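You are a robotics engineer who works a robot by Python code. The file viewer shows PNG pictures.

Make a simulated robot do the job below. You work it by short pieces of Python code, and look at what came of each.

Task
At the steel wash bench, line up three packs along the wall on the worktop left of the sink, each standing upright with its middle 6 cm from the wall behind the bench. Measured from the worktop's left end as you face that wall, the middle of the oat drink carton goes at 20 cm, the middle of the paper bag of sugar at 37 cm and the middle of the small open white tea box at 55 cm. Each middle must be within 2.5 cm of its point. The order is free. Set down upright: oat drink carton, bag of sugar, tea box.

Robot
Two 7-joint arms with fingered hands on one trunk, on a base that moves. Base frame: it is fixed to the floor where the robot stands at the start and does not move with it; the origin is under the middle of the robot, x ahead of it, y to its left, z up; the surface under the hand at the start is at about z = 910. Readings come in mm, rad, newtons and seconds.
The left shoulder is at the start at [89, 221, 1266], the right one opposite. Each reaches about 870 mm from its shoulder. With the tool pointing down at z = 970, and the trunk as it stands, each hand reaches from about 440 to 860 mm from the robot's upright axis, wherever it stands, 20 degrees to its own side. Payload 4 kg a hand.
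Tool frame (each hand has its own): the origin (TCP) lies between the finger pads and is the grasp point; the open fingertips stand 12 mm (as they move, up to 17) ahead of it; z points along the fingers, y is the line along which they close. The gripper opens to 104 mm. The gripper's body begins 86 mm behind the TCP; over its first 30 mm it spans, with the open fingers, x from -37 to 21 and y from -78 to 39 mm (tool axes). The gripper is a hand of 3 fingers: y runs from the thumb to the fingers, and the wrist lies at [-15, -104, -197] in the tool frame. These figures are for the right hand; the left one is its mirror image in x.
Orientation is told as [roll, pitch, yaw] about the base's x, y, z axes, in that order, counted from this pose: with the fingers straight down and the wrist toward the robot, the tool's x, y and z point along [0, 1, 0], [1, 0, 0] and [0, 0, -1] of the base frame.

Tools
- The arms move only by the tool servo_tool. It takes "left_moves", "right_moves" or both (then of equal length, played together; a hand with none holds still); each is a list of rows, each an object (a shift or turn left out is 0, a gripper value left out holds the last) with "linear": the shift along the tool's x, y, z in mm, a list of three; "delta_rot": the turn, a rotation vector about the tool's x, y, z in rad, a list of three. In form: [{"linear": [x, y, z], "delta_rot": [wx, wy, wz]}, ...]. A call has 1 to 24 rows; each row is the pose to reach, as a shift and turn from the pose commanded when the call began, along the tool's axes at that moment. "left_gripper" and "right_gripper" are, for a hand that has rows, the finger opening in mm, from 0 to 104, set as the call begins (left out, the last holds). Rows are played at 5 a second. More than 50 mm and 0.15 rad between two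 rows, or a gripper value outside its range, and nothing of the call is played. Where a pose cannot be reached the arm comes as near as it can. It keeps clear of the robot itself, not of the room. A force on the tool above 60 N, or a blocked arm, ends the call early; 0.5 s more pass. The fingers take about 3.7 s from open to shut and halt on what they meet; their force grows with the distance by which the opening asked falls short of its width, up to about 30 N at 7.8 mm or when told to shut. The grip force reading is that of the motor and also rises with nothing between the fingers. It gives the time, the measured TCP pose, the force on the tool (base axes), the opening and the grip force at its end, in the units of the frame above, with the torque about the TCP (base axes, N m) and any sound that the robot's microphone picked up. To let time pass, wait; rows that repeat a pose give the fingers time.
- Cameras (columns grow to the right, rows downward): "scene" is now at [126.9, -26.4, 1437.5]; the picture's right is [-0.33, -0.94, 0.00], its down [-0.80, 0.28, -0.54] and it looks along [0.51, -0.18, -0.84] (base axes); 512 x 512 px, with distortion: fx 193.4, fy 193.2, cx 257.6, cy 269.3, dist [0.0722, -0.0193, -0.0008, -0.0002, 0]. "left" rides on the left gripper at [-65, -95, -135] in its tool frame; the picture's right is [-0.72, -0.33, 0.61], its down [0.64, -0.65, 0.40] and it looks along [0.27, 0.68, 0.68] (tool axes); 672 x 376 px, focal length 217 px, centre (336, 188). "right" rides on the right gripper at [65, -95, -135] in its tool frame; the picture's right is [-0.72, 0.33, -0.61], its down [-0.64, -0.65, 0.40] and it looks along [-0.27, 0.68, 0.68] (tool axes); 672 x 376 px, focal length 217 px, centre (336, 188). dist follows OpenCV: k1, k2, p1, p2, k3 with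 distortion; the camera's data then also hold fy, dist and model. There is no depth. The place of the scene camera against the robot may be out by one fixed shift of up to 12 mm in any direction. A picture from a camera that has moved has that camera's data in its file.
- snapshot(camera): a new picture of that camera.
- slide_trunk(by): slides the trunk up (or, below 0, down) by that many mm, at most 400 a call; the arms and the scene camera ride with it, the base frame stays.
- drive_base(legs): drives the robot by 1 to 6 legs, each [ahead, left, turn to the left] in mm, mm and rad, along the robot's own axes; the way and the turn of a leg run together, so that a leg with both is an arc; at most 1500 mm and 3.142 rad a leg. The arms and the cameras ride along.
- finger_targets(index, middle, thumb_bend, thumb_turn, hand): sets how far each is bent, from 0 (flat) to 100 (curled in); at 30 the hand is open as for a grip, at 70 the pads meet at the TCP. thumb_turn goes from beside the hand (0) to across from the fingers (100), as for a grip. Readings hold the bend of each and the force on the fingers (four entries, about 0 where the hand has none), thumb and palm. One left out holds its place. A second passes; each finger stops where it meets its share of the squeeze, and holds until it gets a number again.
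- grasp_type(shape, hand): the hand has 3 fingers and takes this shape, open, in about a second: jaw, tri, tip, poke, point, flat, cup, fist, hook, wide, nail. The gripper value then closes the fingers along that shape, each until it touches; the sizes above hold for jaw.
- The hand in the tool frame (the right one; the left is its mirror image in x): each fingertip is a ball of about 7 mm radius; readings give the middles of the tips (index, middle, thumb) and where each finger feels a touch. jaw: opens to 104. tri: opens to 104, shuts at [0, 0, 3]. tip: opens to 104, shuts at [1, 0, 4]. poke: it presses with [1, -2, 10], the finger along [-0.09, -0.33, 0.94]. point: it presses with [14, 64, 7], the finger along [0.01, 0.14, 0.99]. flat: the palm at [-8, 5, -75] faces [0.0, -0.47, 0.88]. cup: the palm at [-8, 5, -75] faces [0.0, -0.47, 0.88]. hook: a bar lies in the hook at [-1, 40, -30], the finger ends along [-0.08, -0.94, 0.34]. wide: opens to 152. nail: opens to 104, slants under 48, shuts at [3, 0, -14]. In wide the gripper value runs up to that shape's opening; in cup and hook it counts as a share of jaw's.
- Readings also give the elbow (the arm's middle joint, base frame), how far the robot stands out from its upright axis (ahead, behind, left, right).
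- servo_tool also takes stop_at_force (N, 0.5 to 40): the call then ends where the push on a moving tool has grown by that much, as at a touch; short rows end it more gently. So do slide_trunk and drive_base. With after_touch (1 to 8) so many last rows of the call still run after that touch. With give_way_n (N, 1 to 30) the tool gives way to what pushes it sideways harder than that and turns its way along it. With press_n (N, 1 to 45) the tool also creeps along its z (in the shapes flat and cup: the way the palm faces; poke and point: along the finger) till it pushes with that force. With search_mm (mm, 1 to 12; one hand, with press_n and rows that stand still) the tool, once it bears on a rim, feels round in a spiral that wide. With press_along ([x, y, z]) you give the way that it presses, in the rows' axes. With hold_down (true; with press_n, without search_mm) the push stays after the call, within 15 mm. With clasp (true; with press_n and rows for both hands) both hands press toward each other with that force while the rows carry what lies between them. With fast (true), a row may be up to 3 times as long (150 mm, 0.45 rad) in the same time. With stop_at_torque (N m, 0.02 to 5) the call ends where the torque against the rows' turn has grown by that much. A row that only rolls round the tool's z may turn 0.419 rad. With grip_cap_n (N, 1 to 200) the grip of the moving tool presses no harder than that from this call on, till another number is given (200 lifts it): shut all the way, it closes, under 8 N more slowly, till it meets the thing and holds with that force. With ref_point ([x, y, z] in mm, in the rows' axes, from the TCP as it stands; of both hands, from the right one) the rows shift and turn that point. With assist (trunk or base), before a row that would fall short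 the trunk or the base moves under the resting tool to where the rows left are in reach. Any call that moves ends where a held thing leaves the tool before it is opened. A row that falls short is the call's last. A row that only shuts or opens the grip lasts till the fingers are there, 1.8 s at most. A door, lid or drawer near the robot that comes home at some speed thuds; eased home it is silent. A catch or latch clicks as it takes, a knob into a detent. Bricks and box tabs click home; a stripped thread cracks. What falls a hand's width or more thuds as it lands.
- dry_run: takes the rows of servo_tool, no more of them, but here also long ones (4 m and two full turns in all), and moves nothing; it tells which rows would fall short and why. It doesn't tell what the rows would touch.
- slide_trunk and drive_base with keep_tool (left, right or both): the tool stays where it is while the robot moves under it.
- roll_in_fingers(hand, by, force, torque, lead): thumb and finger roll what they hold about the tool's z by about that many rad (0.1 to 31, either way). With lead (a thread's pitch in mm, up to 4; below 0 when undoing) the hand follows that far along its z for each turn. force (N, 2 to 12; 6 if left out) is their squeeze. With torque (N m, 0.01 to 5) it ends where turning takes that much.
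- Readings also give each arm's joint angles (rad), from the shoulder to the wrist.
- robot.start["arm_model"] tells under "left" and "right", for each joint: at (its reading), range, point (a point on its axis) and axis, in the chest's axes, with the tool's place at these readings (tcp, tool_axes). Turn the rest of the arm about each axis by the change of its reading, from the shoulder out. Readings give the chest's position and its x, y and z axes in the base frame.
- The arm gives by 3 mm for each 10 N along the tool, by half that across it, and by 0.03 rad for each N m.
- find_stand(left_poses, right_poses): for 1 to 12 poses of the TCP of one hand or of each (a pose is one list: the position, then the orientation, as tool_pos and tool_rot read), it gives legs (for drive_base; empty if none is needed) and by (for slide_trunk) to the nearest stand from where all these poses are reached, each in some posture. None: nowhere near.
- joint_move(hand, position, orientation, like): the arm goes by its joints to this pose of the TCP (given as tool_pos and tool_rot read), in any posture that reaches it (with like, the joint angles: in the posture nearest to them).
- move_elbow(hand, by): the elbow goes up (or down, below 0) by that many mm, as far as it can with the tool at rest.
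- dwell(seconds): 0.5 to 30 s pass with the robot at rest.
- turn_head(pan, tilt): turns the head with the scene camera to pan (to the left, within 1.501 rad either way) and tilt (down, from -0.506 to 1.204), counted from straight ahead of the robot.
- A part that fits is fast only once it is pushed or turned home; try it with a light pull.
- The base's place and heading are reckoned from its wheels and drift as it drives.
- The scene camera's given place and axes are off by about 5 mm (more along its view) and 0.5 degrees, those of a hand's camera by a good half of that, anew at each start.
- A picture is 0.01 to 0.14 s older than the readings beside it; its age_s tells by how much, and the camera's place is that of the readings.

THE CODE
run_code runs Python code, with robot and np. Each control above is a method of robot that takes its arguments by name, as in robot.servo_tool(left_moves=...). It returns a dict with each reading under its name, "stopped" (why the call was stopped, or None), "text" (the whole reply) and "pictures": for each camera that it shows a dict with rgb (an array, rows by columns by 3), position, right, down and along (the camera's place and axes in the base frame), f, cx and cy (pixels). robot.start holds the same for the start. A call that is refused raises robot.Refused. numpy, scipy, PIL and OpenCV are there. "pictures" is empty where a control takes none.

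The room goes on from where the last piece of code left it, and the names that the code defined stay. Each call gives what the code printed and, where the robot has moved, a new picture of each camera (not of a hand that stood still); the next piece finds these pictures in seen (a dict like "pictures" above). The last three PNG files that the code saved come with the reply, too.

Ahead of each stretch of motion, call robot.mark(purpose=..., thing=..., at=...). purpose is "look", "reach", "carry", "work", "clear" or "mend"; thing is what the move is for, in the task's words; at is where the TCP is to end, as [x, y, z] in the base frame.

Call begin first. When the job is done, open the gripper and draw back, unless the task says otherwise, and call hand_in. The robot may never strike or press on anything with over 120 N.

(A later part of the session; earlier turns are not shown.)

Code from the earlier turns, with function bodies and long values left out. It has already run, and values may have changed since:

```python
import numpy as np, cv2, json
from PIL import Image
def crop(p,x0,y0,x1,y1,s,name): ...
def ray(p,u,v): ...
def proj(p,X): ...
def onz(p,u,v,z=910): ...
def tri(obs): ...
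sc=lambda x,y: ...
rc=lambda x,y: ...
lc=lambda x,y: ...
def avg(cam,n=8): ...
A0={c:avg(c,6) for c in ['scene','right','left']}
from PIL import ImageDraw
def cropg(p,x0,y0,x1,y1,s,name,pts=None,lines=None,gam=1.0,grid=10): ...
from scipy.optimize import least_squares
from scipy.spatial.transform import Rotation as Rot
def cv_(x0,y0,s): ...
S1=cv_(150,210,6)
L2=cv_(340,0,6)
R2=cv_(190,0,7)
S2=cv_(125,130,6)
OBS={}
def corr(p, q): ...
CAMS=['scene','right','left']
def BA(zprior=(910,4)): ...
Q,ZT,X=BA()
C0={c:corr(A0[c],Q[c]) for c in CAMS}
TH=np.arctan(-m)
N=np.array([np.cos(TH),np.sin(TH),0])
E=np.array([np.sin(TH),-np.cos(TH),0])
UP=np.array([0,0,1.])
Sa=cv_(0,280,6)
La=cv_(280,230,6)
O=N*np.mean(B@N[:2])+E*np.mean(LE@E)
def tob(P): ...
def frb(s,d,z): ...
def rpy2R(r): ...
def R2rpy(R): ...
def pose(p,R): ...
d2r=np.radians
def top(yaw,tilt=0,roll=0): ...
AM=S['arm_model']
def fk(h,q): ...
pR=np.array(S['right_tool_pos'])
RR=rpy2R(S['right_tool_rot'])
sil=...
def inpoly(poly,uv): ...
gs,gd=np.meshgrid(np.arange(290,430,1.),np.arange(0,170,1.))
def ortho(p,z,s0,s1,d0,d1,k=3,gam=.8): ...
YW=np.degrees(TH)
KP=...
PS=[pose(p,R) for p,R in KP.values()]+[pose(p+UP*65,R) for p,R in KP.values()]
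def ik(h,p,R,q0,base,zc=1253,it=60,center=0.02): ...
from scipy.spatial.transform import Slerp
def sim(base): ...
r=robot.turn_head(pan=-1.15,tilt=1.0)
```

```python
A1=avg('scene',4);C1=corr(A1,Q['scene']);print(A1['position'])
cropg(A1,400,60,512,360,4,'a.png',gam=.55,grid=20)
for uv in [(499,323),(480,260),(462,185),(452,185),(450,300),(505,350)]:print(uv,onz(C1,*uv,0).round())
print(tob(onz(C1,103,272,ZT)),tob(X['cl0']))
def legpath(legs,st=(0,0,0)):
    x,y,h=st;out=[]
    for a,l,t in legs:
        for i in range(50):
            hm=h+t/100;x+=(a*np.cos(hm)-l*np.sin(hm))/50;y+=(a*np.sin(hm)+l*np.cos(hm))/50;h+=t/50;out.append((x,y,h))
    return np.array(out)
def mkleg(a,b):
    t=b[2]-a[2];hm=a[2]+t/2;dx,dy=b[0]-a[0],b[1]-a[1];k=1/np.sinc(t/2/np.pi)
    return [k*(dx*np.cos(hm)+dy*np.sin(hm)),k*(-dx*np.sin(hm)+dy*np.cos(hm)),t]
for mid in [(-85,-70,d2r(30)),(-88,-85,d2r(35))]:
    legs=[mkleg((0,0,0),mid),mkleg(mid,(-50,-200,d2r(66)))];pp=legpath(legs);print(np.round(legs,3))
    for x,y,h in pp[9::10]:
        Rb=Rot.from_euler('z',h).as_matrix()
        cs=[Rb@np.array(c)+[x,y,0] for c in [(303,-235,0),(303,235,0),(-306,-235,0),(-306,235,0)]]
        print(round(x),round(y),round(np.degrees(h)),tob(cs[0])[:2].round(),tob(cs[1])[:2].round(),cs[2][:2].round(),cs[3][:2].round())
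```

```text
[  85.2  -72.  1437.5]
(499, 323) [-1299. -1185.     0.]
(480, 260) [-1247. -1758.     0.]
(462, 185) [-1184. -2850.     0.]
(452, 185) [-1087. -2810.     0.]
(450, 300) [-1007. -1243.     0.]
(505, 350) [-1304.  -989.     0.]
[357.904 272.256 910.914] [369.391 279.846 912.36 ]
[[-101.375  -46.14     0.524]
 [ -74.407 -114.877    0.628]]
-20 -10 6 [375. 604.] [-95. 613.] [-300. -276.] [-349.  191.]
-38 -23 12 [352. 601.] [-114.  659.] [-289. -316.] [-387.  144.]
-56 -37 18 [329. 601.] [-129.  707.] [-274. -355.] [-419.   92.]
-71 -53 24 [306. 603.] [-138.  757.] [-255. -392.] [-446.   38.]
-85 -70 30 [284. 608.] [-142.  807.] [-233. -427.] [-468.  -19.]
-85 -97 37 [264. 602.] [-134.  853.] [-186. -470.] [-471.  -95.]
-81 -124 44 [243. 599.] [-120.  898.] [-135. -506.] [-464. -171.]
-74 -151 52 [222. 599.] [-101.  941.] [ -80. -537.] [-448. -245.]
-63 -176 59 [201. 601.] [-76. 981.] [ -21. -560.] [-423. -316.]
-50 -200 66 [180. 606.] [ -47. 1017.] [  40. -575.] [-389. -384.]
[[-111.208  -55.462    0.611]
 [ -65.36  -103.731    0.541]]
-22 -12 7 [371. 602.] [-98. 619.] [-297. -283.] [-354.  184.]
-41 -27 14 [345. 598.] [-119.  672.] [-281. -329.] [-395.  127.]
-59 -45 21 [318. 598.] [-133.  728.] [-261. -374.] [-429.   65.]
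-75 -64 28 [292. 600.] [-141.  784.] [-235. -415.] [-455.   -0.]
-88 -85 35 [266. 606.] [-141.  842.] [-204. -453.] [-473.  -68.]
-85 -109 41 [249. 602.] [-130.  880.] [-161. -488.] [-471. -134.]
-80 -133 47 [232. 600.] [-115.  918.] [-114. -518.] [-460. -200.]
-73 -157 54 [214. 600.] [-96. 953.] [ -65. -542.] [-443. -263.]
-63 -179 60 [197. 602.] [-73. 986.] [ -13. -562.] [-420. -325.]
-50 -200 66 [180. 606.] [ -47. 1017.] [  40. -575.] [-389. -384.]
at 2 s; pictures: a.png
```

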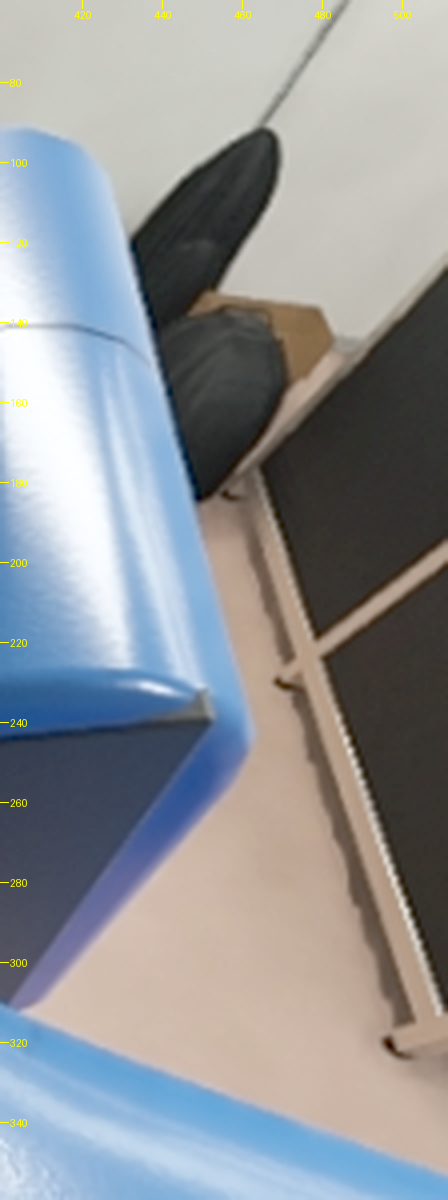

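```python
fl=lambda v:[float(x) for x in v]
mid=(-92,-70,d2r(30));legs=[fl(mkleg((0,0,0),mid)),fl(mkleg(mid,(-52,-200,d2r(66))))]
robot.mark(purpose="reach",thing="paper bag of sugar",at=fl(KP['s_pick'][0].round()))
r=robot.drive_base(legs=legs)
print(r['text'])
```

```text
t: 5.7
left_tool_pos: [25.1, 354.0, 1210.0]
left_tool_rot: [0.002, 0.003, 1.143]
left_wrist_force: [-0.5, -1.0, 1.0]
left_moment: [0.0, -0.01, -0.02]
left_finger_gap: 103.5
left_finger_force: 0.0
left_shape: jaw
left_bend: [30.0, 30.0, 30.0, 97.0]
left_finger forces: [0.1, 0.1, 0.0, 0.0, 0.0, 0.0]
left_fingertips: [[-6.5, 58.4, 3.4], [10.9, 58.8, 4.8], [0.0, -59.2, 2.0]]
left_joint angles: [1.161, 1.045, -0.559, 2.105, 1.138, -1.805, 1.073]
left_elbow: [-314.7, 278.0, 1253.7]
right_tool_pos: [407.1, 124.8, 1168.7]
right_tool_rot: [0.001, 0.002, 1.144]
right_wrist_force: [-0.3, -0.3, 0.0]
right_moment: [-0.02, -0.02, 0.01]
right_finger_gap: 103.7
right_finger_force: 0.0
right_shape: jaw
right_bend: [30.0, 30.0, 30.0, 97.0]
right_finger forces: [0.1, 0.1, 0.1, 0.0, 0.1, 0.1]
right_fingertips: [[6.3, 57.8, 2.7], [-10.9, 58.9, 4.1], [0.1, -59.1, 1.8]]
right_joint angles: [1.203, 1.768, -0.922, 2.313, 1.41, -1.178, 0.981]
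right_elbow: [489.1, -281.5, 1360.1]
trunk travel left (down, up): [-669.0, 271.0]
robot x, y, heading: [-50.1, -199.2, 1.143]
stands out: [609.0, 334.0, 515.0, 601.0]
chest position: [-47.8, -195.9, 1253.5]
chest axes: [[0.4143, 0.9101, -0.0022], [-0.9101, 0.4143, 0.0008], [0.0017, 0.0017, 1.0]]
head pan, tilt: [-1.148, 1.002]
at 6 s; pictures: scene, right, left
```

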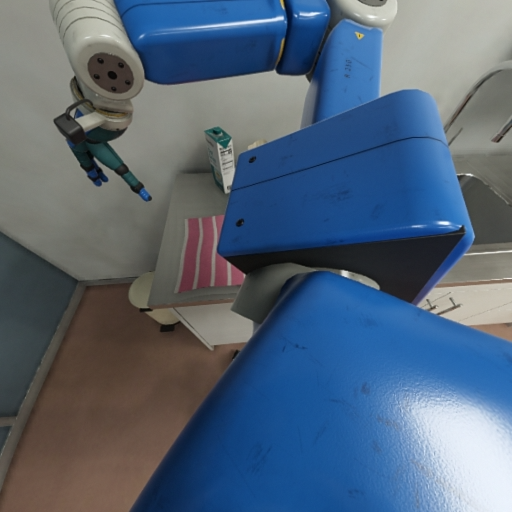

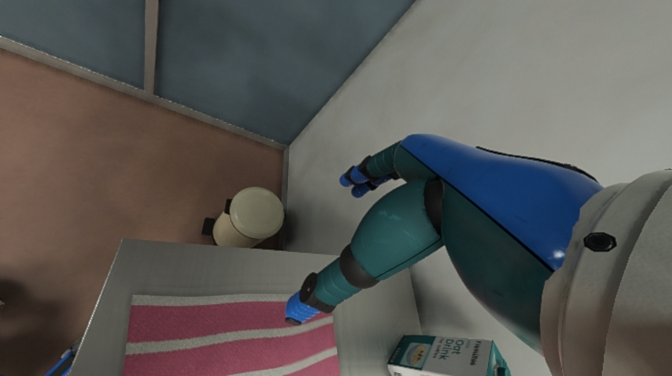

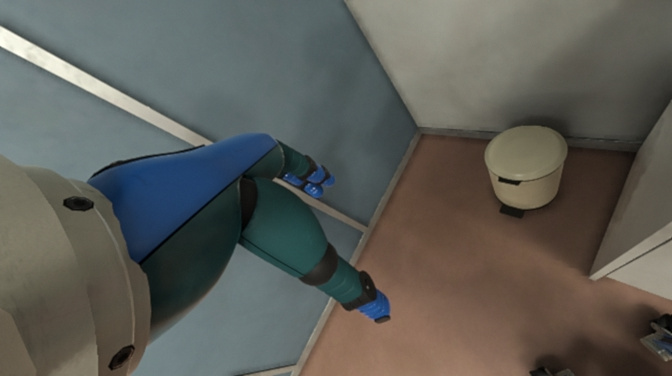

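```python
CUR=r
A2={c:avg(c,5) for c in CAMS};C2={c:corr(A2[c],Q[c]) for c in CAMS}
bench=[[frb(0,627,ZT),frb(0,0,ZT),frb(780,0,ZT)],[frb(0,627,ZT),frb(780,627,ZT)]]
cropg(C2['right'],80,220,350,376,4,'a.png',pts=list(X.values()),gam=.7,grid=20)
cropg(C2['right'],320,230,530,376,5,'b.png',pts=list(X.values()),gam=.7,grid=20)
cropg(C2['scene'],135,115,275,325,5,'c.png',pts=list(X.values()),gam=.7,grid=20)
```

```text
at 6 s; pictures: a.png, b.png, c.png
```

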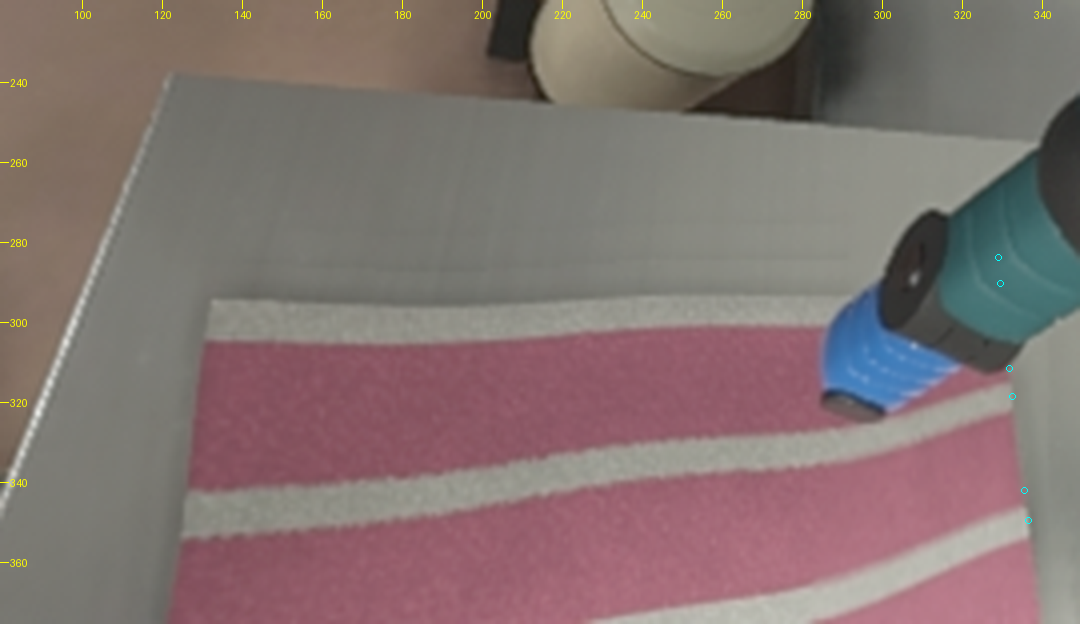

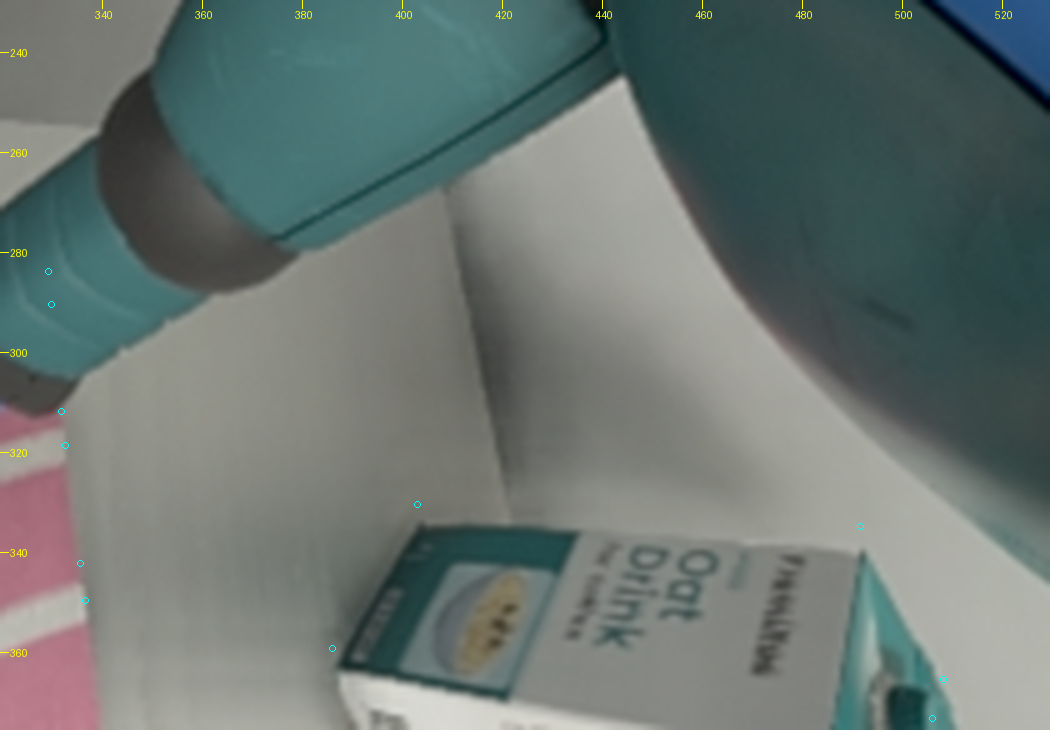

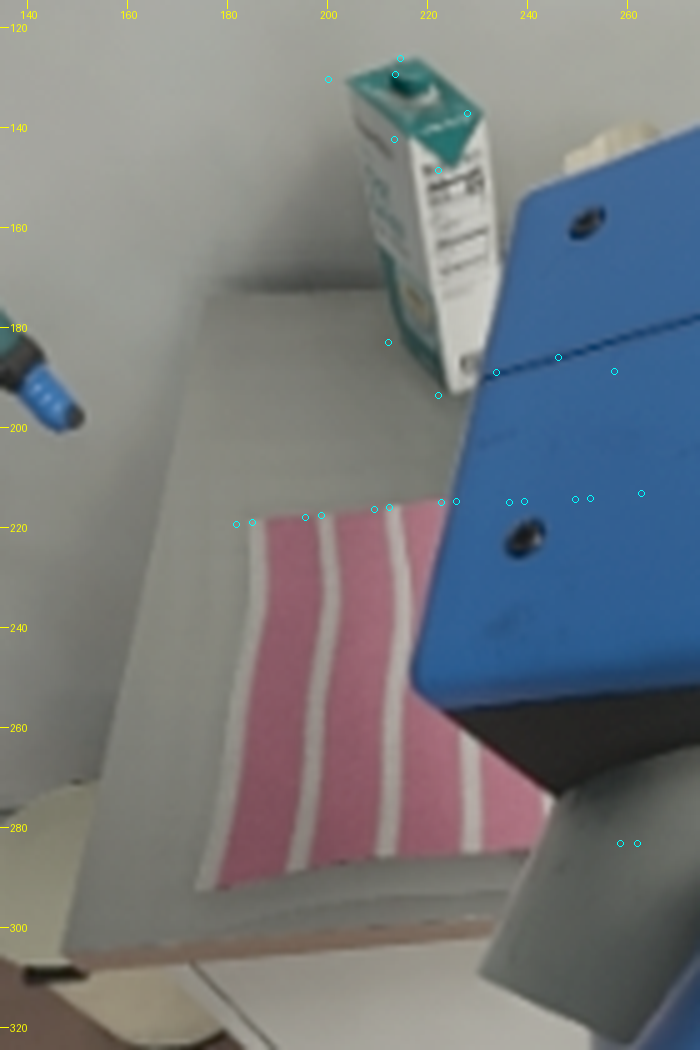

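```python
Ra2=cv_(80,220,4);Rb2=cv_(320,230,5);Sc2=cv_(135,115,5)
VIEWS={'s0':('scene',A0['scene'],0),'r0':('right',A0['right'],0),'l0':('left',A0['left'],0),'r2':('right',A2['right'],1),'s2':('scene',A2['scene'],1),'l2':('left',A2['left'],1)}
def add(n,v,uv): OBS.setdefault(n,[]);OBS[n]=[o for o in OBS[n] if o[0]!=v]+[(v,uv)]
for n,a in {'cl10':(1009,381),'cl9':(1013,411),'cl8':(1026,505),'cl7':(1029,538),'cl15':(213,299),'cl16':(205,341),'cl17':(186,491),'cl18':(181,540),'w_bfl':(171,73)}.items(): add(n,'r2',Ra2(*a))
for n,a in {'c_bl':(420,526),'c_bn':(337,670),'c_tl':(864,550)}.items(): add(n,'r2',Rb2(*a))
for n,a in {'cl15':(249,770),'cl16':(276,753),'cl17':(357,702),'cl18':(384,684),'w_bfl':(98,922)}.items(): add(n,'s0',S1(*a))
for n,a in {'cl15':(196,891),'cl16':(216,888),'cl17':(286,873),'cl18':(305,869),'w_bfl':(61,958),'cl12':(249,522),'cl11':(265,520),'cl10':(319,514),'cl9':(334,513),'cl8':(386,506),'cl7':(402,504),'c_tl':(347,80),'c_tn':(413,138),'c_tr':(486,112),'c_tf':(417,57),'c_tri':(454,168),'c_bn':(450,394)}.items(): add(n,'s2',Sc2(*a))
HD=[0,1.143];PIV=np.array([500,-100,0.])
def view(c,p,ep,q,sh,dr):
    o=corr(p,q[CAMS.index(c)])
    if c=='scene': o['position']=o['position']+Rot.from_euler('z',HD[ep]).apply(sh)
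    if ep==0:
        Rz=Rot.from_euler('z',dr[2]).as_matrix();o['position']=Rz@(o['position']-PIV)+PIV+np.array([dr[0],dr[1],0])
        for k in('right','down','along'):o[k]=Rz@o[k]
    return o
def BA2():
    names=[n for n in OBS if len(OBS[n])>1]
    X0=np.array([tri([(VIEWS[v][1],*uv) for v,uv in OBS[n]])[0] for n in names])
    idx={v:[(i,uv,.4 if n.startswith('cl') else .8) for i,n in enumerate(names) for vv,uv in OBS[n] if vv==v] for v in VIEWS}
    idx={v:(np.array([a[0] for a in L]),np.array([a[1] for a in L]),np.array([a[2] for a in L])[:,None]) for v,L in idx.items() if L}
    icl=[i for i,n in enumerate(names) if n.startswith('cl')];ib=[i for i,n in enumerate(names) if n[1:3]=='_b' and n[0]!='s']
    def res(x):
        q=x[:18].reshape(3,6);z=x[18];sh=x[19:22];dr=x[22:25];Xx=x[25:].reshape(-1,3);out=[]
        for v,(i,uv,w) in idx.items(): out.append(((proj(view(*VIEWS[v],q,sh,dr),Xx[i])-uv)/w).ravel())
        out+=[(Xx[icl,2]-z-2)/2,(Xx[ib,2]-z)/1.5,q[0,:3]/5,q[0,3:]/.007,q[1:,:3].ravel()/2.5,q[1:,3:].ravel()/.004,[(z-910)/4],sh/7,dr/[20,20,.03]]
        return np.concatenate(out)
    r=least_squares(res,np.r_[np.zeros(18),910,np.zeros(6),X0.ravel()],x_scale='jac',loss='soft_l1')
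    print('cost',r.cost,len(r.fun),'z',r.x[18],'sh',r.x[19:22],'drift',r.x[22:24],np.degrees(r.x[24]));print(r.x[:18].reshape(3,6))
    return (r.x[:18].reshape(3,6),r.x[19:22],r.x[22:25]),r.x[18],dict(zip(names,r.x[25:].reshape(-1,3)))
CAL,ZT,X=BA2()
V={k:view(*v,*CAL) for k,v in VIEWS.items()}
BACK=[('r0',rc(*a)[1:]) for a in [(40,2),(215,155),(440,347),(780,640)]]+[('l0',lc(*a)[1:]) for a in [(200,388),(585,2)]]+[('s0',sc(*a)[1:]) for a in [(200,300),(550,212),(680,178)]]+[('r2',Rb2(*a)) for a in [(446,200),(478,360),(510,515)]]+[('s2',Sc2(*a)) for a in [(230,293),(380,289)]]
LEFT=[('l0',La(1198,680)),('l0',La(830,212)),('l0',La(670,0)),('l0',L2(120,1138)),('s0',Sa(998,500)),('s0',Sa(910,20)),('s0',S2(92,598)),('r2',Ra2(171,73)),('r2',Ra2(540,102)),('r2',Ra2(810,122)),('r2',Ra2(1030,141))]
def fitbench():
    global O,N,E,TH,YW
    Bk=np.array([onz(V[v],*uv,ZT) for v,uv in BACK]);Lf=np.array([onz(V[v],*uv,ZT) for v,uv in LEFT])
    def f(x):
        n=np.array([np.cos(x[2]),np.sin(x[2])]);e=np.array([n[1],-n[0]]);return np.r_[(Bk[:,:2]-x[:2])@n,(Lf[:,:2]-x[:2])@e]
    r=least_squares(f,[876,213,.09]);TH=r.x[2];YW=np.degrees(TH);O=np.r_[r.x[:2],0];N=np.array([np.cos(TH),np.sin(TH),0]);E=np.array([N[1],-N[0],0]);print(O,YW,r.fun.round(1))
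fitbench()
for k,v in X.items():
    if not k.startswith('cl'):print(k,tob(v).round(1))
```

```text
cost 18.710038088661772 290 z 909.7027296826994 sh [ 2.462 -1.612 -2.323] drift [ 1.489 -5.374] -0.5975550882577112
[[ 3.612  7.098 -1.328 -0.008  0.002 -0.002]
 [-0.525  0.914 -0.249 -0.003  0.003 -0.   ]
 [-1.072 -0.634 -0.064 -0.001 -0.    -0.005]]
[880.133 204.946   0.   ] 4.55540676315647 [ 0.7 -0.3  2.1  4.1  1.5  1.1 -0.4 -2.3 -5.4  0.7 -0.3 -0.4 -0.5 -0.6  0.1 -1.   0.3 -0.4  1.7  0.8 -1.1  0.9  0.3 -0.9 -0.7]
c_tl [ 171.8   73.1 1101.8]
c_tn [ 217.3  147.7 1099.2]
c_tr [ 264.8  124.5 1102.9]
c_tf [ 220.2   48.7 1103.2]
c_tri [ 241.2  137.5 1075. ]
c_bn [215.2 148.5 910.1]
c_br [263.6 122.6 909.6]
c_bl [172.9  75.1 909.9]
c_cap [ 219.5   98.1 1114.8]
t_bl [475.  210.7 909.4]
t_br [578.5 296.6 909.6]
t_sun [558.  286.  937.7]
t_tfr [604.3 256.3 994.8]
t_tfl [515.1 170.9 989.2]
t_tnr [579.  287.8 990.3]
t_tnl [483.  210.9 990.4]
s_br [362.7 138.1 916. ]
s_bl [317.7 114.6 915. ]
w_bfl [  0.7 625.2 909. ]
at 6 s; pictures: none, as the robot has not moved
```

```python
from scipy.interpolate import BSpline
def meas(r=None):
    r=r or CUR;return np.array(r['right_tool_pos'],float),rpy2R(r['right_tool_rot'])
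def curve(ctrl,Ra_,Rb_,step=42,rstep=.125,rwin=(0,1),nmin=3,ease=.7):
    C=np.array(ctrl,float);k=min(2,len(C)-1)
    sp=BSpline(np.r_[[0]*k,np.linspace(0,1,len(C)-k+1),[1]*k],C,k);P=sp(np.linspace(0,1,400))
    s=np.r_[0,np.cumsum(np.linalg.norm(np.diff(P,axis=0),axis=1))];u=s/max(s[-1],1e-9)
    rv=Rot.from_matrix(Rb_@Ra_.T).as_rotvec();w=np.clip((u-rwin[0])/(rwin[1]-rwin[0]),0,1);w=.5*w+.5*w*w*(3-2*w)
    c=np.r_[0,np.cumsum(np.maximum(np.diff(s)/step,np.diff(w)*np.linalg.norm(rv)/rstep))]
    n=max(nmin,int(np.ceil(c[-1]+2.0)));v=np.minimum(1,np.minimum(np.arange(n)+.8,n-np.arange(n)-.2)/2.8);t=np.cumsum(v)/v.sum()
    out=[]
    for ti in t:
        p=np.array([np.interp(ti*c[-1],c,P[:,j]) for j in range(3)]);out.append((p,Rot.from_rotvec(rv*np.interp(ti*c[-1],c,w)).as_matrix()@Ra_))
    return out
def rows(path,ref=None):
    p0,R0_=ref or meas()
    return [{'linear':fl(R0_.T@(p-p0)),'delta_rot':fl(Rot.from_matrix(R0_.T@R).as_rotvec())} for p,R in path]
def show(r):
    print('t',r['t'],'stopped',r['stopped']);print('bench',tob(r['right_tool_pos']).round(1),'rpy',np.degrees(r['right_tool_rot']).round(1))
    print('\n'.join(l for l in r['text'].split('\n') if not l.startswith(('left_','head','stands','chest axes','t:'))))
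def go(path,ref=None,**kw):
    global CUR
    CUR=robot.servo_tool(right_moves=rows(path,ref),**kw);show(CUR);return CUR
p,R=meas();Rs=top(67.6);ps=frb(359,89,1105)
path=curve([p,[640,-130,1172],ps+[-25,-8,45],ps],R,Rs)
print(len(path),[tob(a).round().tolist() for a,_ in path])
extra=[(frb(359,89,1036),Rs),(frb(362,80,1060),top(35)),(frb(370,60,1036),top(YW))]
print(robot.dry_run(right_moves=rows(path+extra))['text'])
```

```text
15 [[52.0, 471.0, 1169.0], [73.0, 454.0, 1169.0], [106.0, 428.0, 1169.0], [138.0, 401.0, 1169.0], [170.0, 374.0, 1169.0], [202.0, 347.0, 1169.0], [233.0, 319.0, 1169.0], [264.0, 290.0, 1168.0], [293.0, 259.0, 1167.0], [319.0, 227.0, 1165.0], [340.0, 191.0, 1161.0], [352.0, 152.0, 1152.0], [359.0, 115.0, 1134.0], [360.0, 96.0, 1115.0], [359.0, 89.0, 1105.0]]
every row is in reach
right fingertips at the last pose, as now bent (base frame): [[906.0, -160.0, 1036.0], [908.0, -176.0, 1035.0], [790.0, -175.0, 1037.0]]
at 6 s; pictures: scene
```

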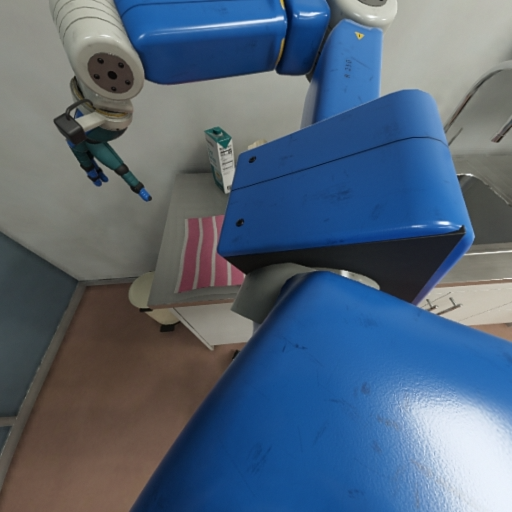

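```python
robot.mark(purpose="reach",thing="paper bag of sugar",at=fl(frb(359,89,1036).round()))
r=go(path,right_gripper=88);CMD=path[-1]
```

```text
t 10.0 stopped None
bench [ 360.9   89.9 1105.8] rpy [ 0.  -0.2 67.3]
right_tool_pos: [819.2, -162.0, 1105.8]
right_tool_rot: [0.0, -0.003, 1.175]
right_wrist_force: [-0.8, 0.1, 0.1]
right_moment: [-0.02, 0.0, 0.01]
right_finger_gap: 87.1
right_finger_force: 0.1
right_shape: jaw
right_bend: [36.0, 36.0, 37.0, 98.0]
right_finger forces: [0.1, 0.0, 0.1, 0.0, 0.0, 0.0]
right_fingertips: [[6.1, 50.5, 3.7], [-11.3, 51.0, 4.2], [-0.3, -52.2, 2.8]]
right_joint angles: [1.319, 1.909, -1.894, 0.876, 2.773, -1.026, -1.141]
right_elbow: [478.8, -321.5, 1352.9]
right joints allow a turn about the tool's z of: [2.793, -0.175]
trunk travel left (down, up): [-669.0, 271.0]
robot x, y, heading: [-50.1, -199.1, 1.143]
chest position: [-45.6, -196.5, 1253.9]
at 10 s; pictures: scene, right
```

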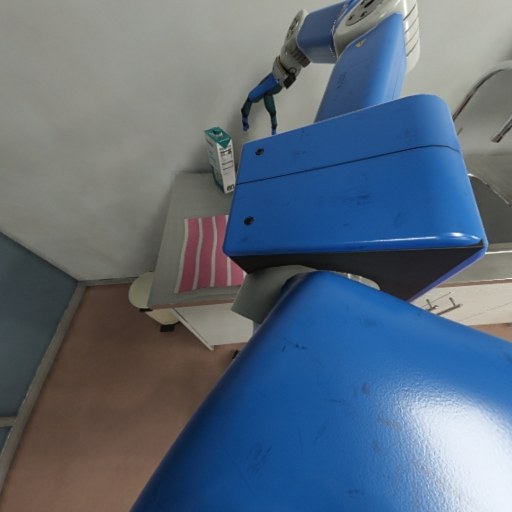

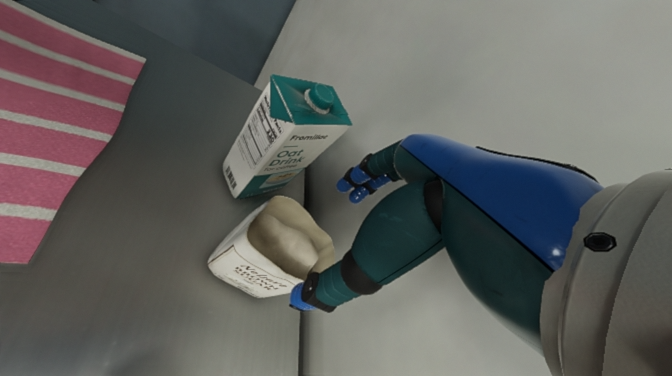

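```python
A3=avg('right',5);VIEWS['r3']=('right',A3,1);V['r3']=view(*VIEWS['r3'],*CAL);print(tob(V['r3']['position']))
cropg(V['r3'],195,60,375,320,4,'a.png',pts=list(X.values()),gam=.6,grid=20)
cropg(V['r3'],0,0,320,280,3,'b.png',pts=list(X.values()),gam=.6,grid=20)
Image.fromarray(np.vstack([np.hstack([ortho(V[c],z,290,420,20,150,gam=.7) for c in ('r3','r0','l0')]) for z in (1050,1056)]+[np.hstack([ortho(V[c],915,290,420,20,150,gam=.7) for c in ('r3','r0','l0')])])).save('c.png')
```

```text
[ 416.882  191.377 1239.574]
at 10 s; pictures: a.png, b.png, c.png
```

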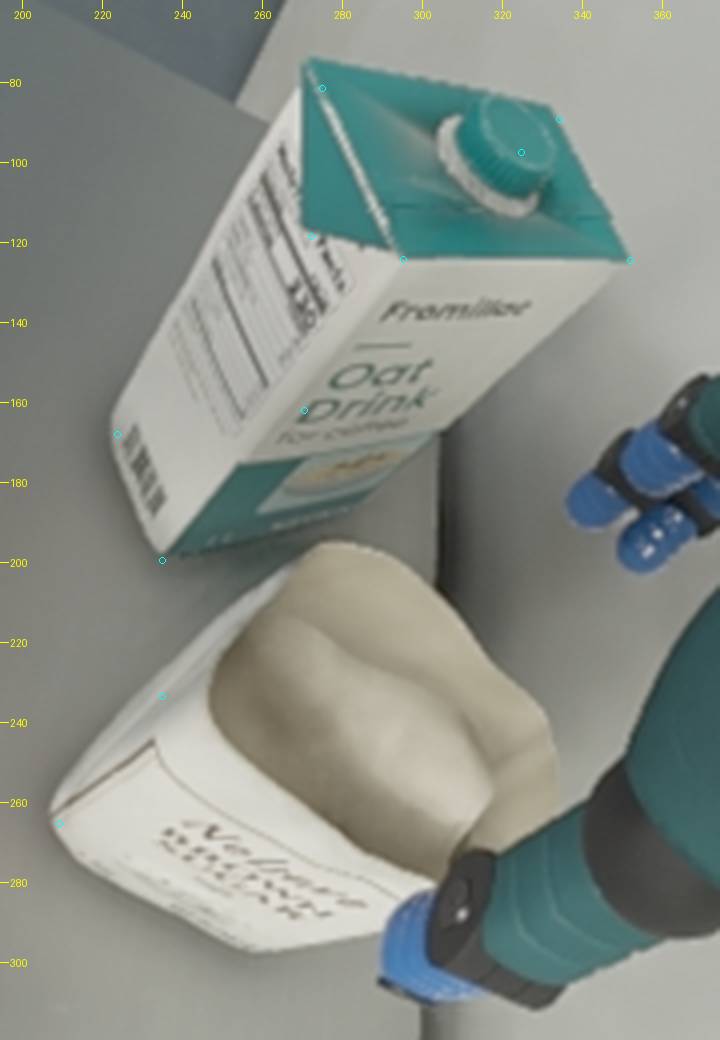

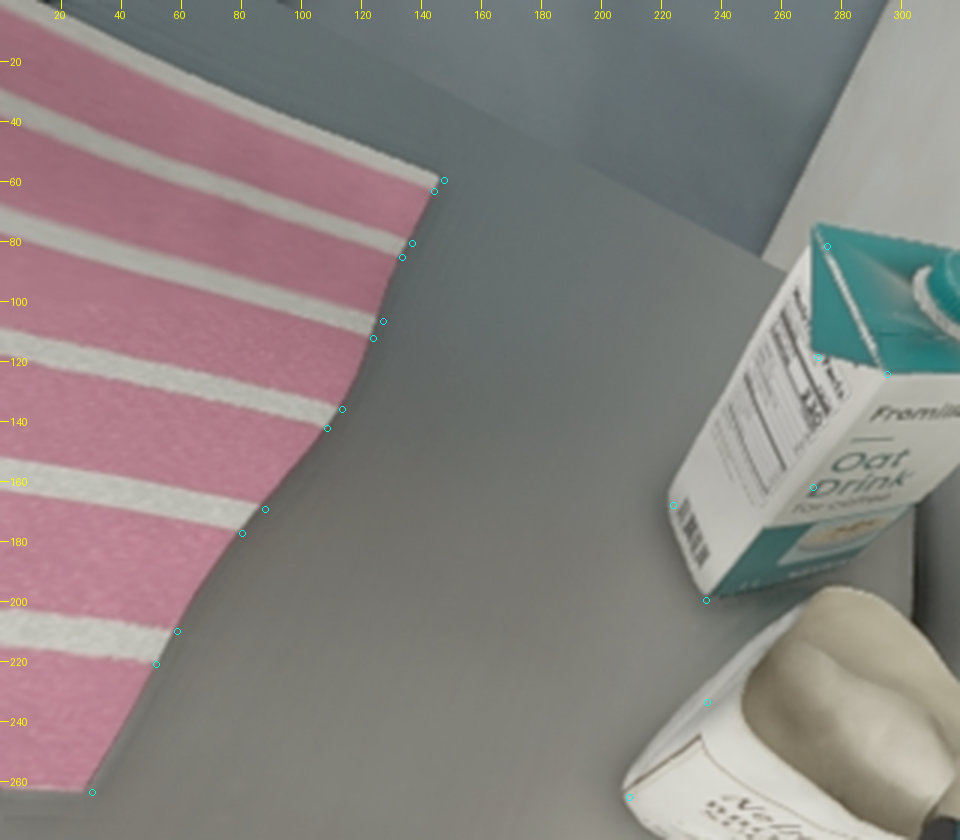

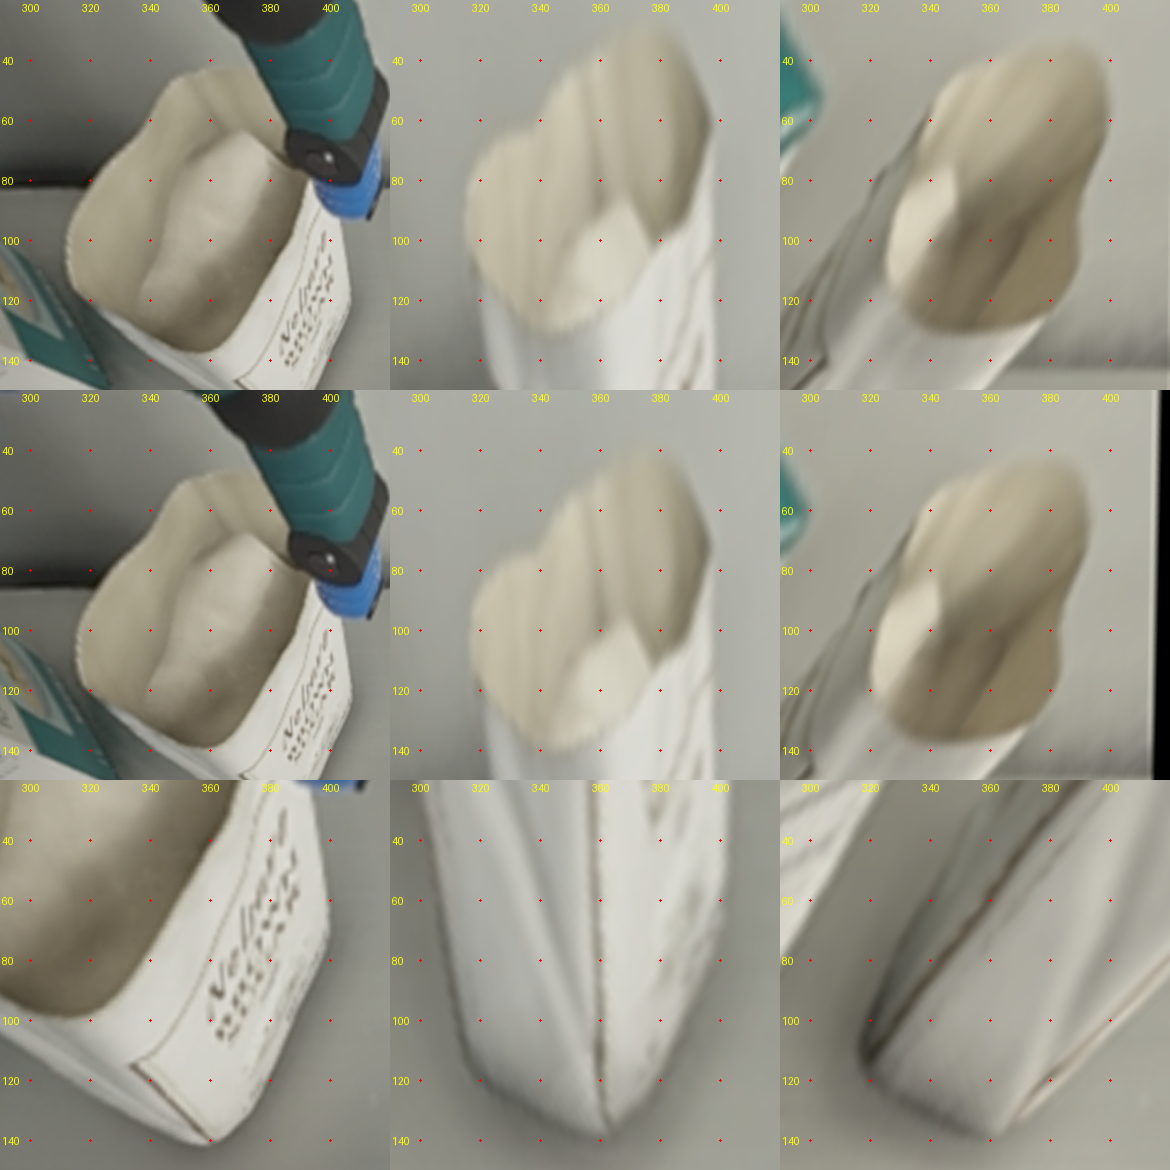

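```python
R3a=cv_(195,60,4);R3b=cv_(0,0,3)
for n,a in {'cl0':(86,792),'cl1':(154,662),'cl2':(172,629),'cl3':(238,531),'cl4':(260,506),'cl5':(325,426),'cl6':(337,406),'cl7':(370,336),'cl8':(376,318),'cl9':(399,256),'cl10':(406,240),'cl11':(433,188),'cl12':(440,176)}.items(): add(n,'r3',R3b(*a))
for n,a in {'c_tn':(306,57),'c_tr':(402,260),'c_tf':(631,261),'c_tl':(552,108),'c_tri':(303,230),'c_br':(162,557),'c_bn':(109,430),'c_cap':(515,135)}.items(): add(n,'r3',R3a(*a))
CAL,ZT,X=BA2();V={k:view(*v,*CAL) for k,v in VIEWS.items()}
BACK+=[('r3',R3a(*a)) for a in [(441,440),(436,580),(421,1030)]];LEFT+=[('r3',R3b(*a)) for a in [(762,257),(560,152),(420,78)]]
fitbench()
for k,v in X.items():
    if not k.startswith('cl'):print(k,tob(v).round(1))
def edge(p,a,b,n=15,w=4):
    g=cv2.GaussianBlur(p['rgb'].astype(np.float32).mean(2),(0,0),.8);a=np.array(a,float);b=np.array(b,float);t=(b-a)/np.linalg.norm(b-a);nn=np.array([-t[1],t[0]]);out=[]
    for q in np.linspace(a,b,n):
        s=np.arange(-w,w+.01,.1);uv=(q+s[:,None]*nn).astype(np.float32)
        from scipy.ndimage import map_coordinates
        pr=np.abs(np.gradient(map_coordinates(g,[uv[:,1],uv[:,0]],order=3)));out.append(q+nn*s[pr.argmax()])
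    return np.array(out)
A_=[];b_=[]
for v,(a,b) in {'r3':(R3b(768,243),R3b(882,10)),'r2':((295,138),(410,5)),'l2':((414,120),(347,5)),'l0':((310,341),(240,349)),'s2':((72,277),(5,234))}.items():
    e=edge(V[v],a,b);ds=[]
    for uv in e:
        o,d=ray(V[v],*uv);ob=tob(o)[:2];db=np.array([d@E,-d@N]);db/=np.linalg.norm(db);nn=np.array([-db[1],db[0]]);A_.append(nn);b_.append(nn@ob);ds.append(ob[1]+db[1]*(-1015-ob[0])/db[0])
    print(v,np.round(ds))
print('room corner s,d',np.linalg.lstsq(np.array(A_),np.array(b_),rcond=None)[0])
Image.fromarray(np.vstack([np.hstack([ortho(V[c],z,290,420,20,150,gam=.7) for c in ('r3','r0','l0')]) for z in (1054,915)])).save('c.png')
print(tob(meas()[0]))
```

```text
cost 25.587847370665582 332 z 910.7933963897176 sh [ 3.366 -1.385 -2.311] drift [ 0.708 -5.278] -0.5460425280998714
[[ 2.876  7.454 -1.381 -0.008  0.004 -0.001]
 [-0.939  0.581 -0.298 -0.004  0.003  0.   ]
 [-0.333 -0.727 -0.082 -0.001  0.    -0.004]]
[877.131 204.215   0.   ] 4.573160862870319 [ 0.8 -0.3  1.9  3.5  1.7  1.3 -0.4 -2.  -4.8  0.6 -0.5 -0.6 -0.2 -0.4 -0.1 -0.3 -0.2  0.2 -0.9  0.3 -0.3  1.3  0.6 -1.1  0.5  0.1 -0.9 -0.6 -1.5
  1.   1.4]
c_tl [ 171.    74.5 1103.1]
c_tn [ 214.9  151.5 1102.9]
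c_tr [ 264.3  122.4 1102.6]
c_tf [ 219.9   46.  1102.7]
c_tri [ 240.5  137.3 1075.6]
c_bn [214.6 148.9 911.6]
c_br [262.7 121.3 910.5]
c_bl [172.5  74.7 910.9]
c_cap [ 217.9   99.5 1116.9]
t_bl [473.4 209.8 910.5]
t_br [576.6 295.6 910.7]
t_sun [555.4 285.9 940. ]
t_tfr [600.7 257.2 997.7]
t_tfl [512.9 171.4 991. ]
t_tnr [576.  288.  992.6]
t_tnl [481.2 210.8 991.9]
s_br [361.6 137.3 916.9]
s_bl [316.8 113.9 915.9]
w_bfl [  0.3 622.7 910. ]
r3 [-13. -13. -13. -13. -13. -13. -13. -14. -13. -13. -13. -12. -13. -13. -13.]
r2 [-15. -15. -15. -16. -17. -17. -17. -18. -18. -18. -18. -18. -18. -19. -18.]
l2 [-17. -18. -18. -19. -19. -21. -21. -20. -22. -21. -23. -22. -23. -23. -23.]
l0 [-18. -18. -18. -19. -17. -18. -17. -18. -18. -18. -18. -18. -18. -18. -18.]
s2 [-14. -15. -15. -16. -16. -16. -17. -16. -17. -17. -16. -17. -18. -17. -18.]
room corner s,d [-1006.626   -12.537]
[ 360.43    86.946 1105.8  ]
at 10 s; pictures: c.png
```

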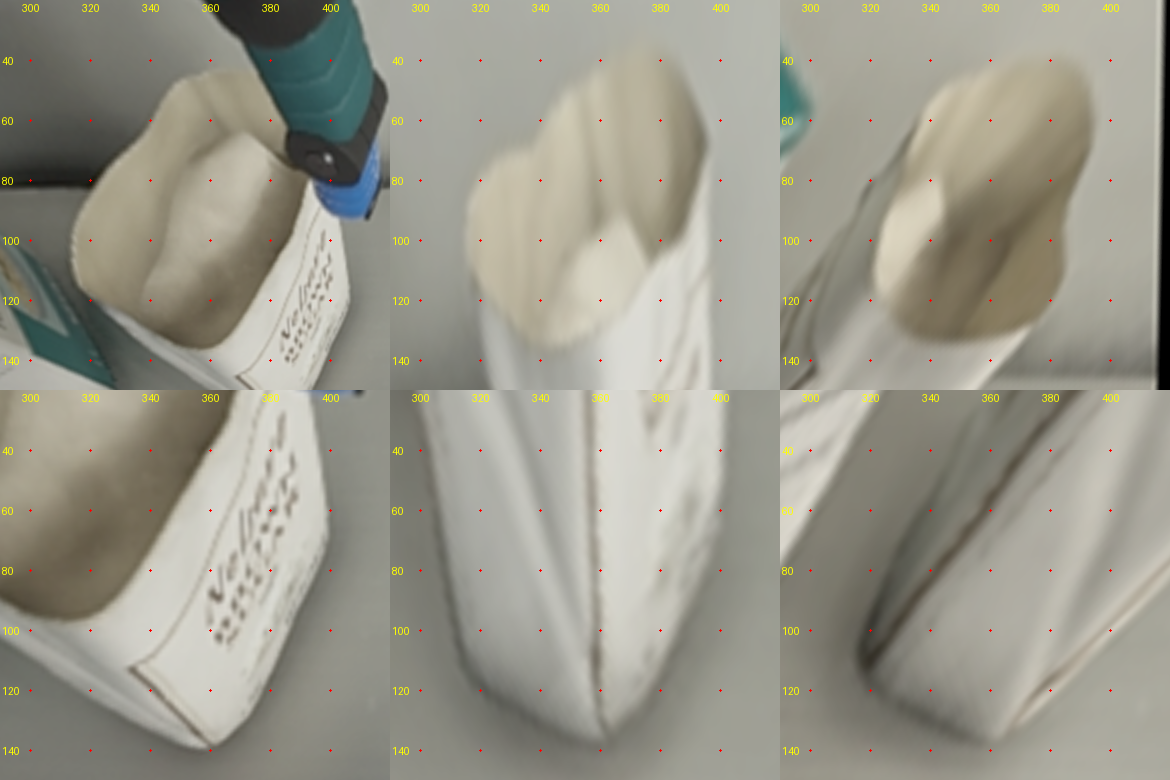

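```python
Rs=top(66);pg=frb(356.5,89,1032)
robot.mark(purpose="reach",thing="paper bag of sugar",at=fl(pg.round()))
path=curve([CMD[0],pg+UP*40,pg],CMD[1],Rs,step=24)
r=go(path,ref=CMD);CMD=path[-1]
if r['stopped'] is None and np.linalg.norm(r['right_wrist_force'])<3 and max(r['right_finger forces'])<1:
    r=go([CMD]*2,ref=CMD,right_gripper=0,grip_cap_n=14)
```

```text
t 12.2 stopped None
bench [ 358.    90.4 1033.3] rpy [ 0.3  0.2 65.9]
right_tool_pos: [815.6, -159.9, 1033.3]
right_tool_rot: [0.005, 0.003, 1.15]
right_wrist_force: [1.0, -0.3, 0.4]
right_moment: [0.06, 0.0, 0.02]
right_finger_gap: 87.1
right_finger_force: 0.1
right_shape: jaw
right_bend: [36.0, 36.0, 37.0, 98.0]
right_finger forces: [0.1, 0.0, 0.0, 0.0, 0.0, 0.1]
right_fingertips: [[6.1, 50.5, 3.7], [-11.3, 51.0, 4.2], [-0.3, -52.2, 2.8]]
right_joint angles: [0.297, 1.843, -0.991, 0.923, 2.876, -0.887, -1.183]
right_elbow: [480.9, -327.0, 1323.9]
right joints allow a turn about the tool's z of: [1.92, -0.349]
trunk travel left (down, up): [-669.0, 271.0]
robot x, y, heading: [-50.2, -199.2, 1.143]
chest position: [-47.1, -196.6, 1252.2]
t 14.0 stopped None
bench [ 357.8   90.  1033.4] rpy [ 0.2  0.2 65.9]
right_tool_pos: [815.9, -159.6, 1033.4]
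right_tool_rot: [0.003, 0.003, 1.15]
right_wrist_force: [0.0, 0.1, 0.9]
right_mean force: [0.12, 0.39, -0.14]
right_moment: [-0.01, -0.02, 0.04]
right_finger_gap: 56.9
right_finger_force: 13.7
right_shape: jaw
right_bend: [47.0, 45.0, 50.0, 100.0]
right_finger forces: [8.2, 4.4, 0.0, 0.1, 11.9, 0.0]
right_fingertips: [[6.3, 36.9, 3.7], [-11.5, 38.8, 3.5], [-0.1, -33.2, 2.8]]
right_touch: [[6.1, 32.9, 3.7], [-11.7, 34.2, 4.1], [0.7, -28.1, 2.9]]
right_joint angles: [0.298, 1.843, -0.991, 0.925, 2.875, -0.887, -1.183]
right_elbow: [480.9, -327.0, 1323.9]
right joints allow a turn about the tool's z of: [1.92, -0.349]
trunk travel left (down, up): [-669.0, 271.0]
robot x, y, heading: [-50.1, -199.1, 1.143]
chest position: [-46.8, -196.4, 1252.2]
at 14 s; pictures: scene, right
```

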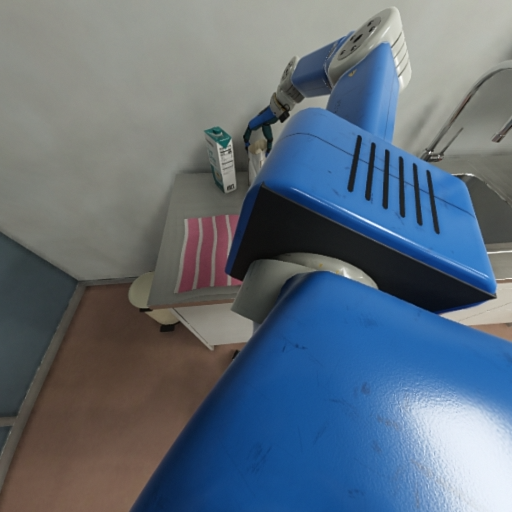

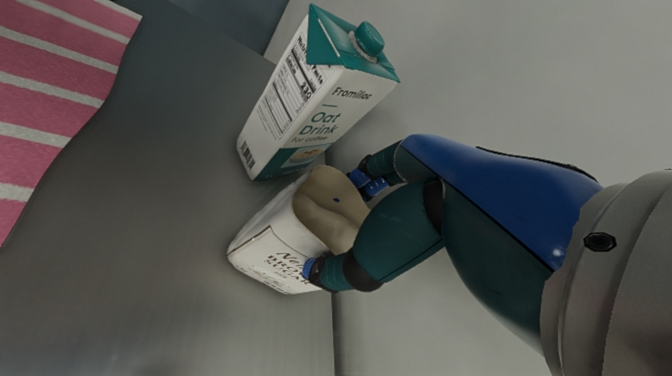

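```python
def sm(t): t=np.clip(t,0,1);return t*t*(3-2*t)
def carry(p0,y0,p1,y1,lift,n):
    out=[]
    for i in range(1,n+1):
        w=np.clip((i-1.3)/(n-1.8),0,1);w=.35*w+.65*sm(w);u=sm((i-1.5)/(n-1.5))
        p=p0+(p1-p0)*u;p[2]=p0[2]+lift*sm(i/4)+(p1[2]-p0[2]-lift)*sm((i-n+4)/4)
        out.append((p,top(y0+(y1-y0)*w)))
    return out
pt=frb(370,56,1032)
path=carry(CMD[0],66,pt+UP*9,YW,22,13)
print(max(np.linalg.norm(Rot.from_matrix(a[1].T@b[1]).as_rotvec()) for a,b in zip(path,path[1:])))
d=robot.dry_run(right_moves=rows(path,CMD))['text'];print(d)
if d.startswith('every row'):
    robot.mark(purpose="carry",thing="paper bag of sugar",at=fl(pt.round()))
    r=go(path,ref=CMD);CMD=path[-1]
```

```text
0.12610914704472295
every row is in reach
right fingertips at the last pose, as now bent (base frame): [[886.0, -162.0, 1040.0], [889.0, -179.0, 1040.0], [817.0, -173.0, 1041.0]]
t 18.0 stopped None
bench [ 370.5   58.3 1043.6] rpy [0.1 0.  4.5]
right_tool_pos: [848.6, -169.8, 1043.6]
right_tool_rot: [0.001, 0.0, 0.079]
right_wrist_force: [-0.1, 0.3, -9.4]
right_moment: [0.01, -0.05, 0.03]
right_finger_gap: 56.3
right_finger_force: 14.1
right_shape: jaw
right_bend: [47.0, 46.0, 50.0, 100.0]
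right_finger forces: [7.4, 4.2, 0.1, 0.0, 11.5, 0.0]
right_fingertips: [[6.3, 36.9, 3.7], [-11.5, 38.8, 3.5], [-0.1, -33.2, 2.8]]
right_touch: [[4.6, 31.8, 4.5], [-11.5, 32.6, 4.2], [-0.3, -28.2, 2.5]]
right_joint angles: [0.11, 1.953, -0.74, 1.243, 1.696, -0.625, 0.791]
right_elbow: [470.3, -332.7, 1358.0]
right joints allow a turn about the tool's z of: [1.396, -0.175]
trunk travel left (down, up): [-669.0, 271.0]
robot x, y, heading: [-50.2, -199.1, 1.143]
chest position: [-43.7, -197.0, 1252.4]
at 18 s; pictures: scene, right
```

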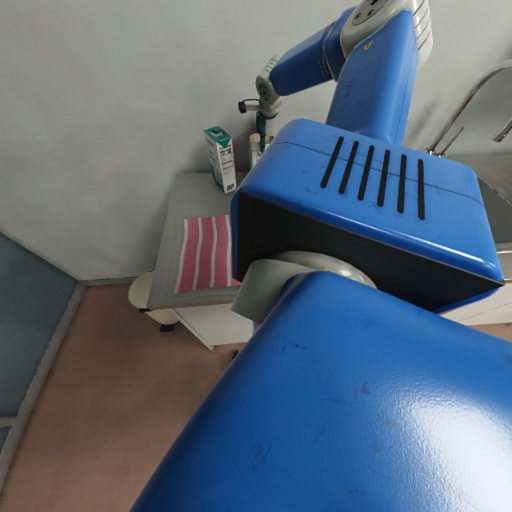

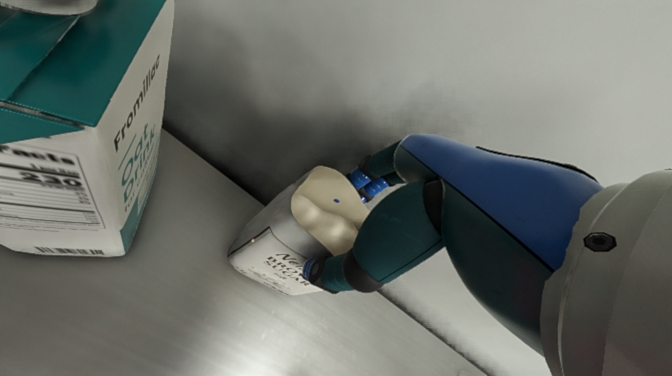

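```python
path=[(CMD[0]-UP*k+N*min(1,k/6),CMD[1]) for k in (3.5,6.5,8.5,10,11,12)]
r=go(path,ref=CMD,stop_at_force=9)
CMD=path[-1] if r['stopped'] is None else meas()
```

```text
t 19.5 stopped None
bench [ 371.7   57.7 1033.7] rpy [ 0.2 -0.1  4.5]
right_tool_pos: [849.3, -170.9, 1033.7]
right_tool_rot: [0.003, -0.002, 0.079]
right_wrist_force: [-0.2, 0.7, -4.3]
right_moment: [0.01, -0.01, -0.02]
right_finger_gap: 55.7
right_finger_force: 13.8
right_shape: jaw
right_bend: [47.0, 46.0, 50.0, 100.0]
right_finger forces: [7.6, 4.1, 0.0, 0.1, 11.9, 0.0]
right_fingertips: [[6.3, 36.9, 3.7], [-11.0, 37.8, 4.2], [-0.3, -33.5, 3.5]]
right_touch: [[5.9, 31.8, 3.7], [-10.9, 32.7, 3.9], [-0.1, -28.7, 3.2]]
right_joint angles: [0.112, 1.923, -0.737, 1.227, 1.667, -0.621, 0.801]
right_elbow: [472.9, -333.1, 1347.2]
right joints allow a turn about the tool's z of: [1.396, -0.175]
trunk travel left (down, up): [-669.0, 271.0]
robot x, y, heading: [-50.2, -199.1, 1.143]
chest position: [-45.5, -195.6, 1253.7]
at 20 s; pictures: scene, right
```

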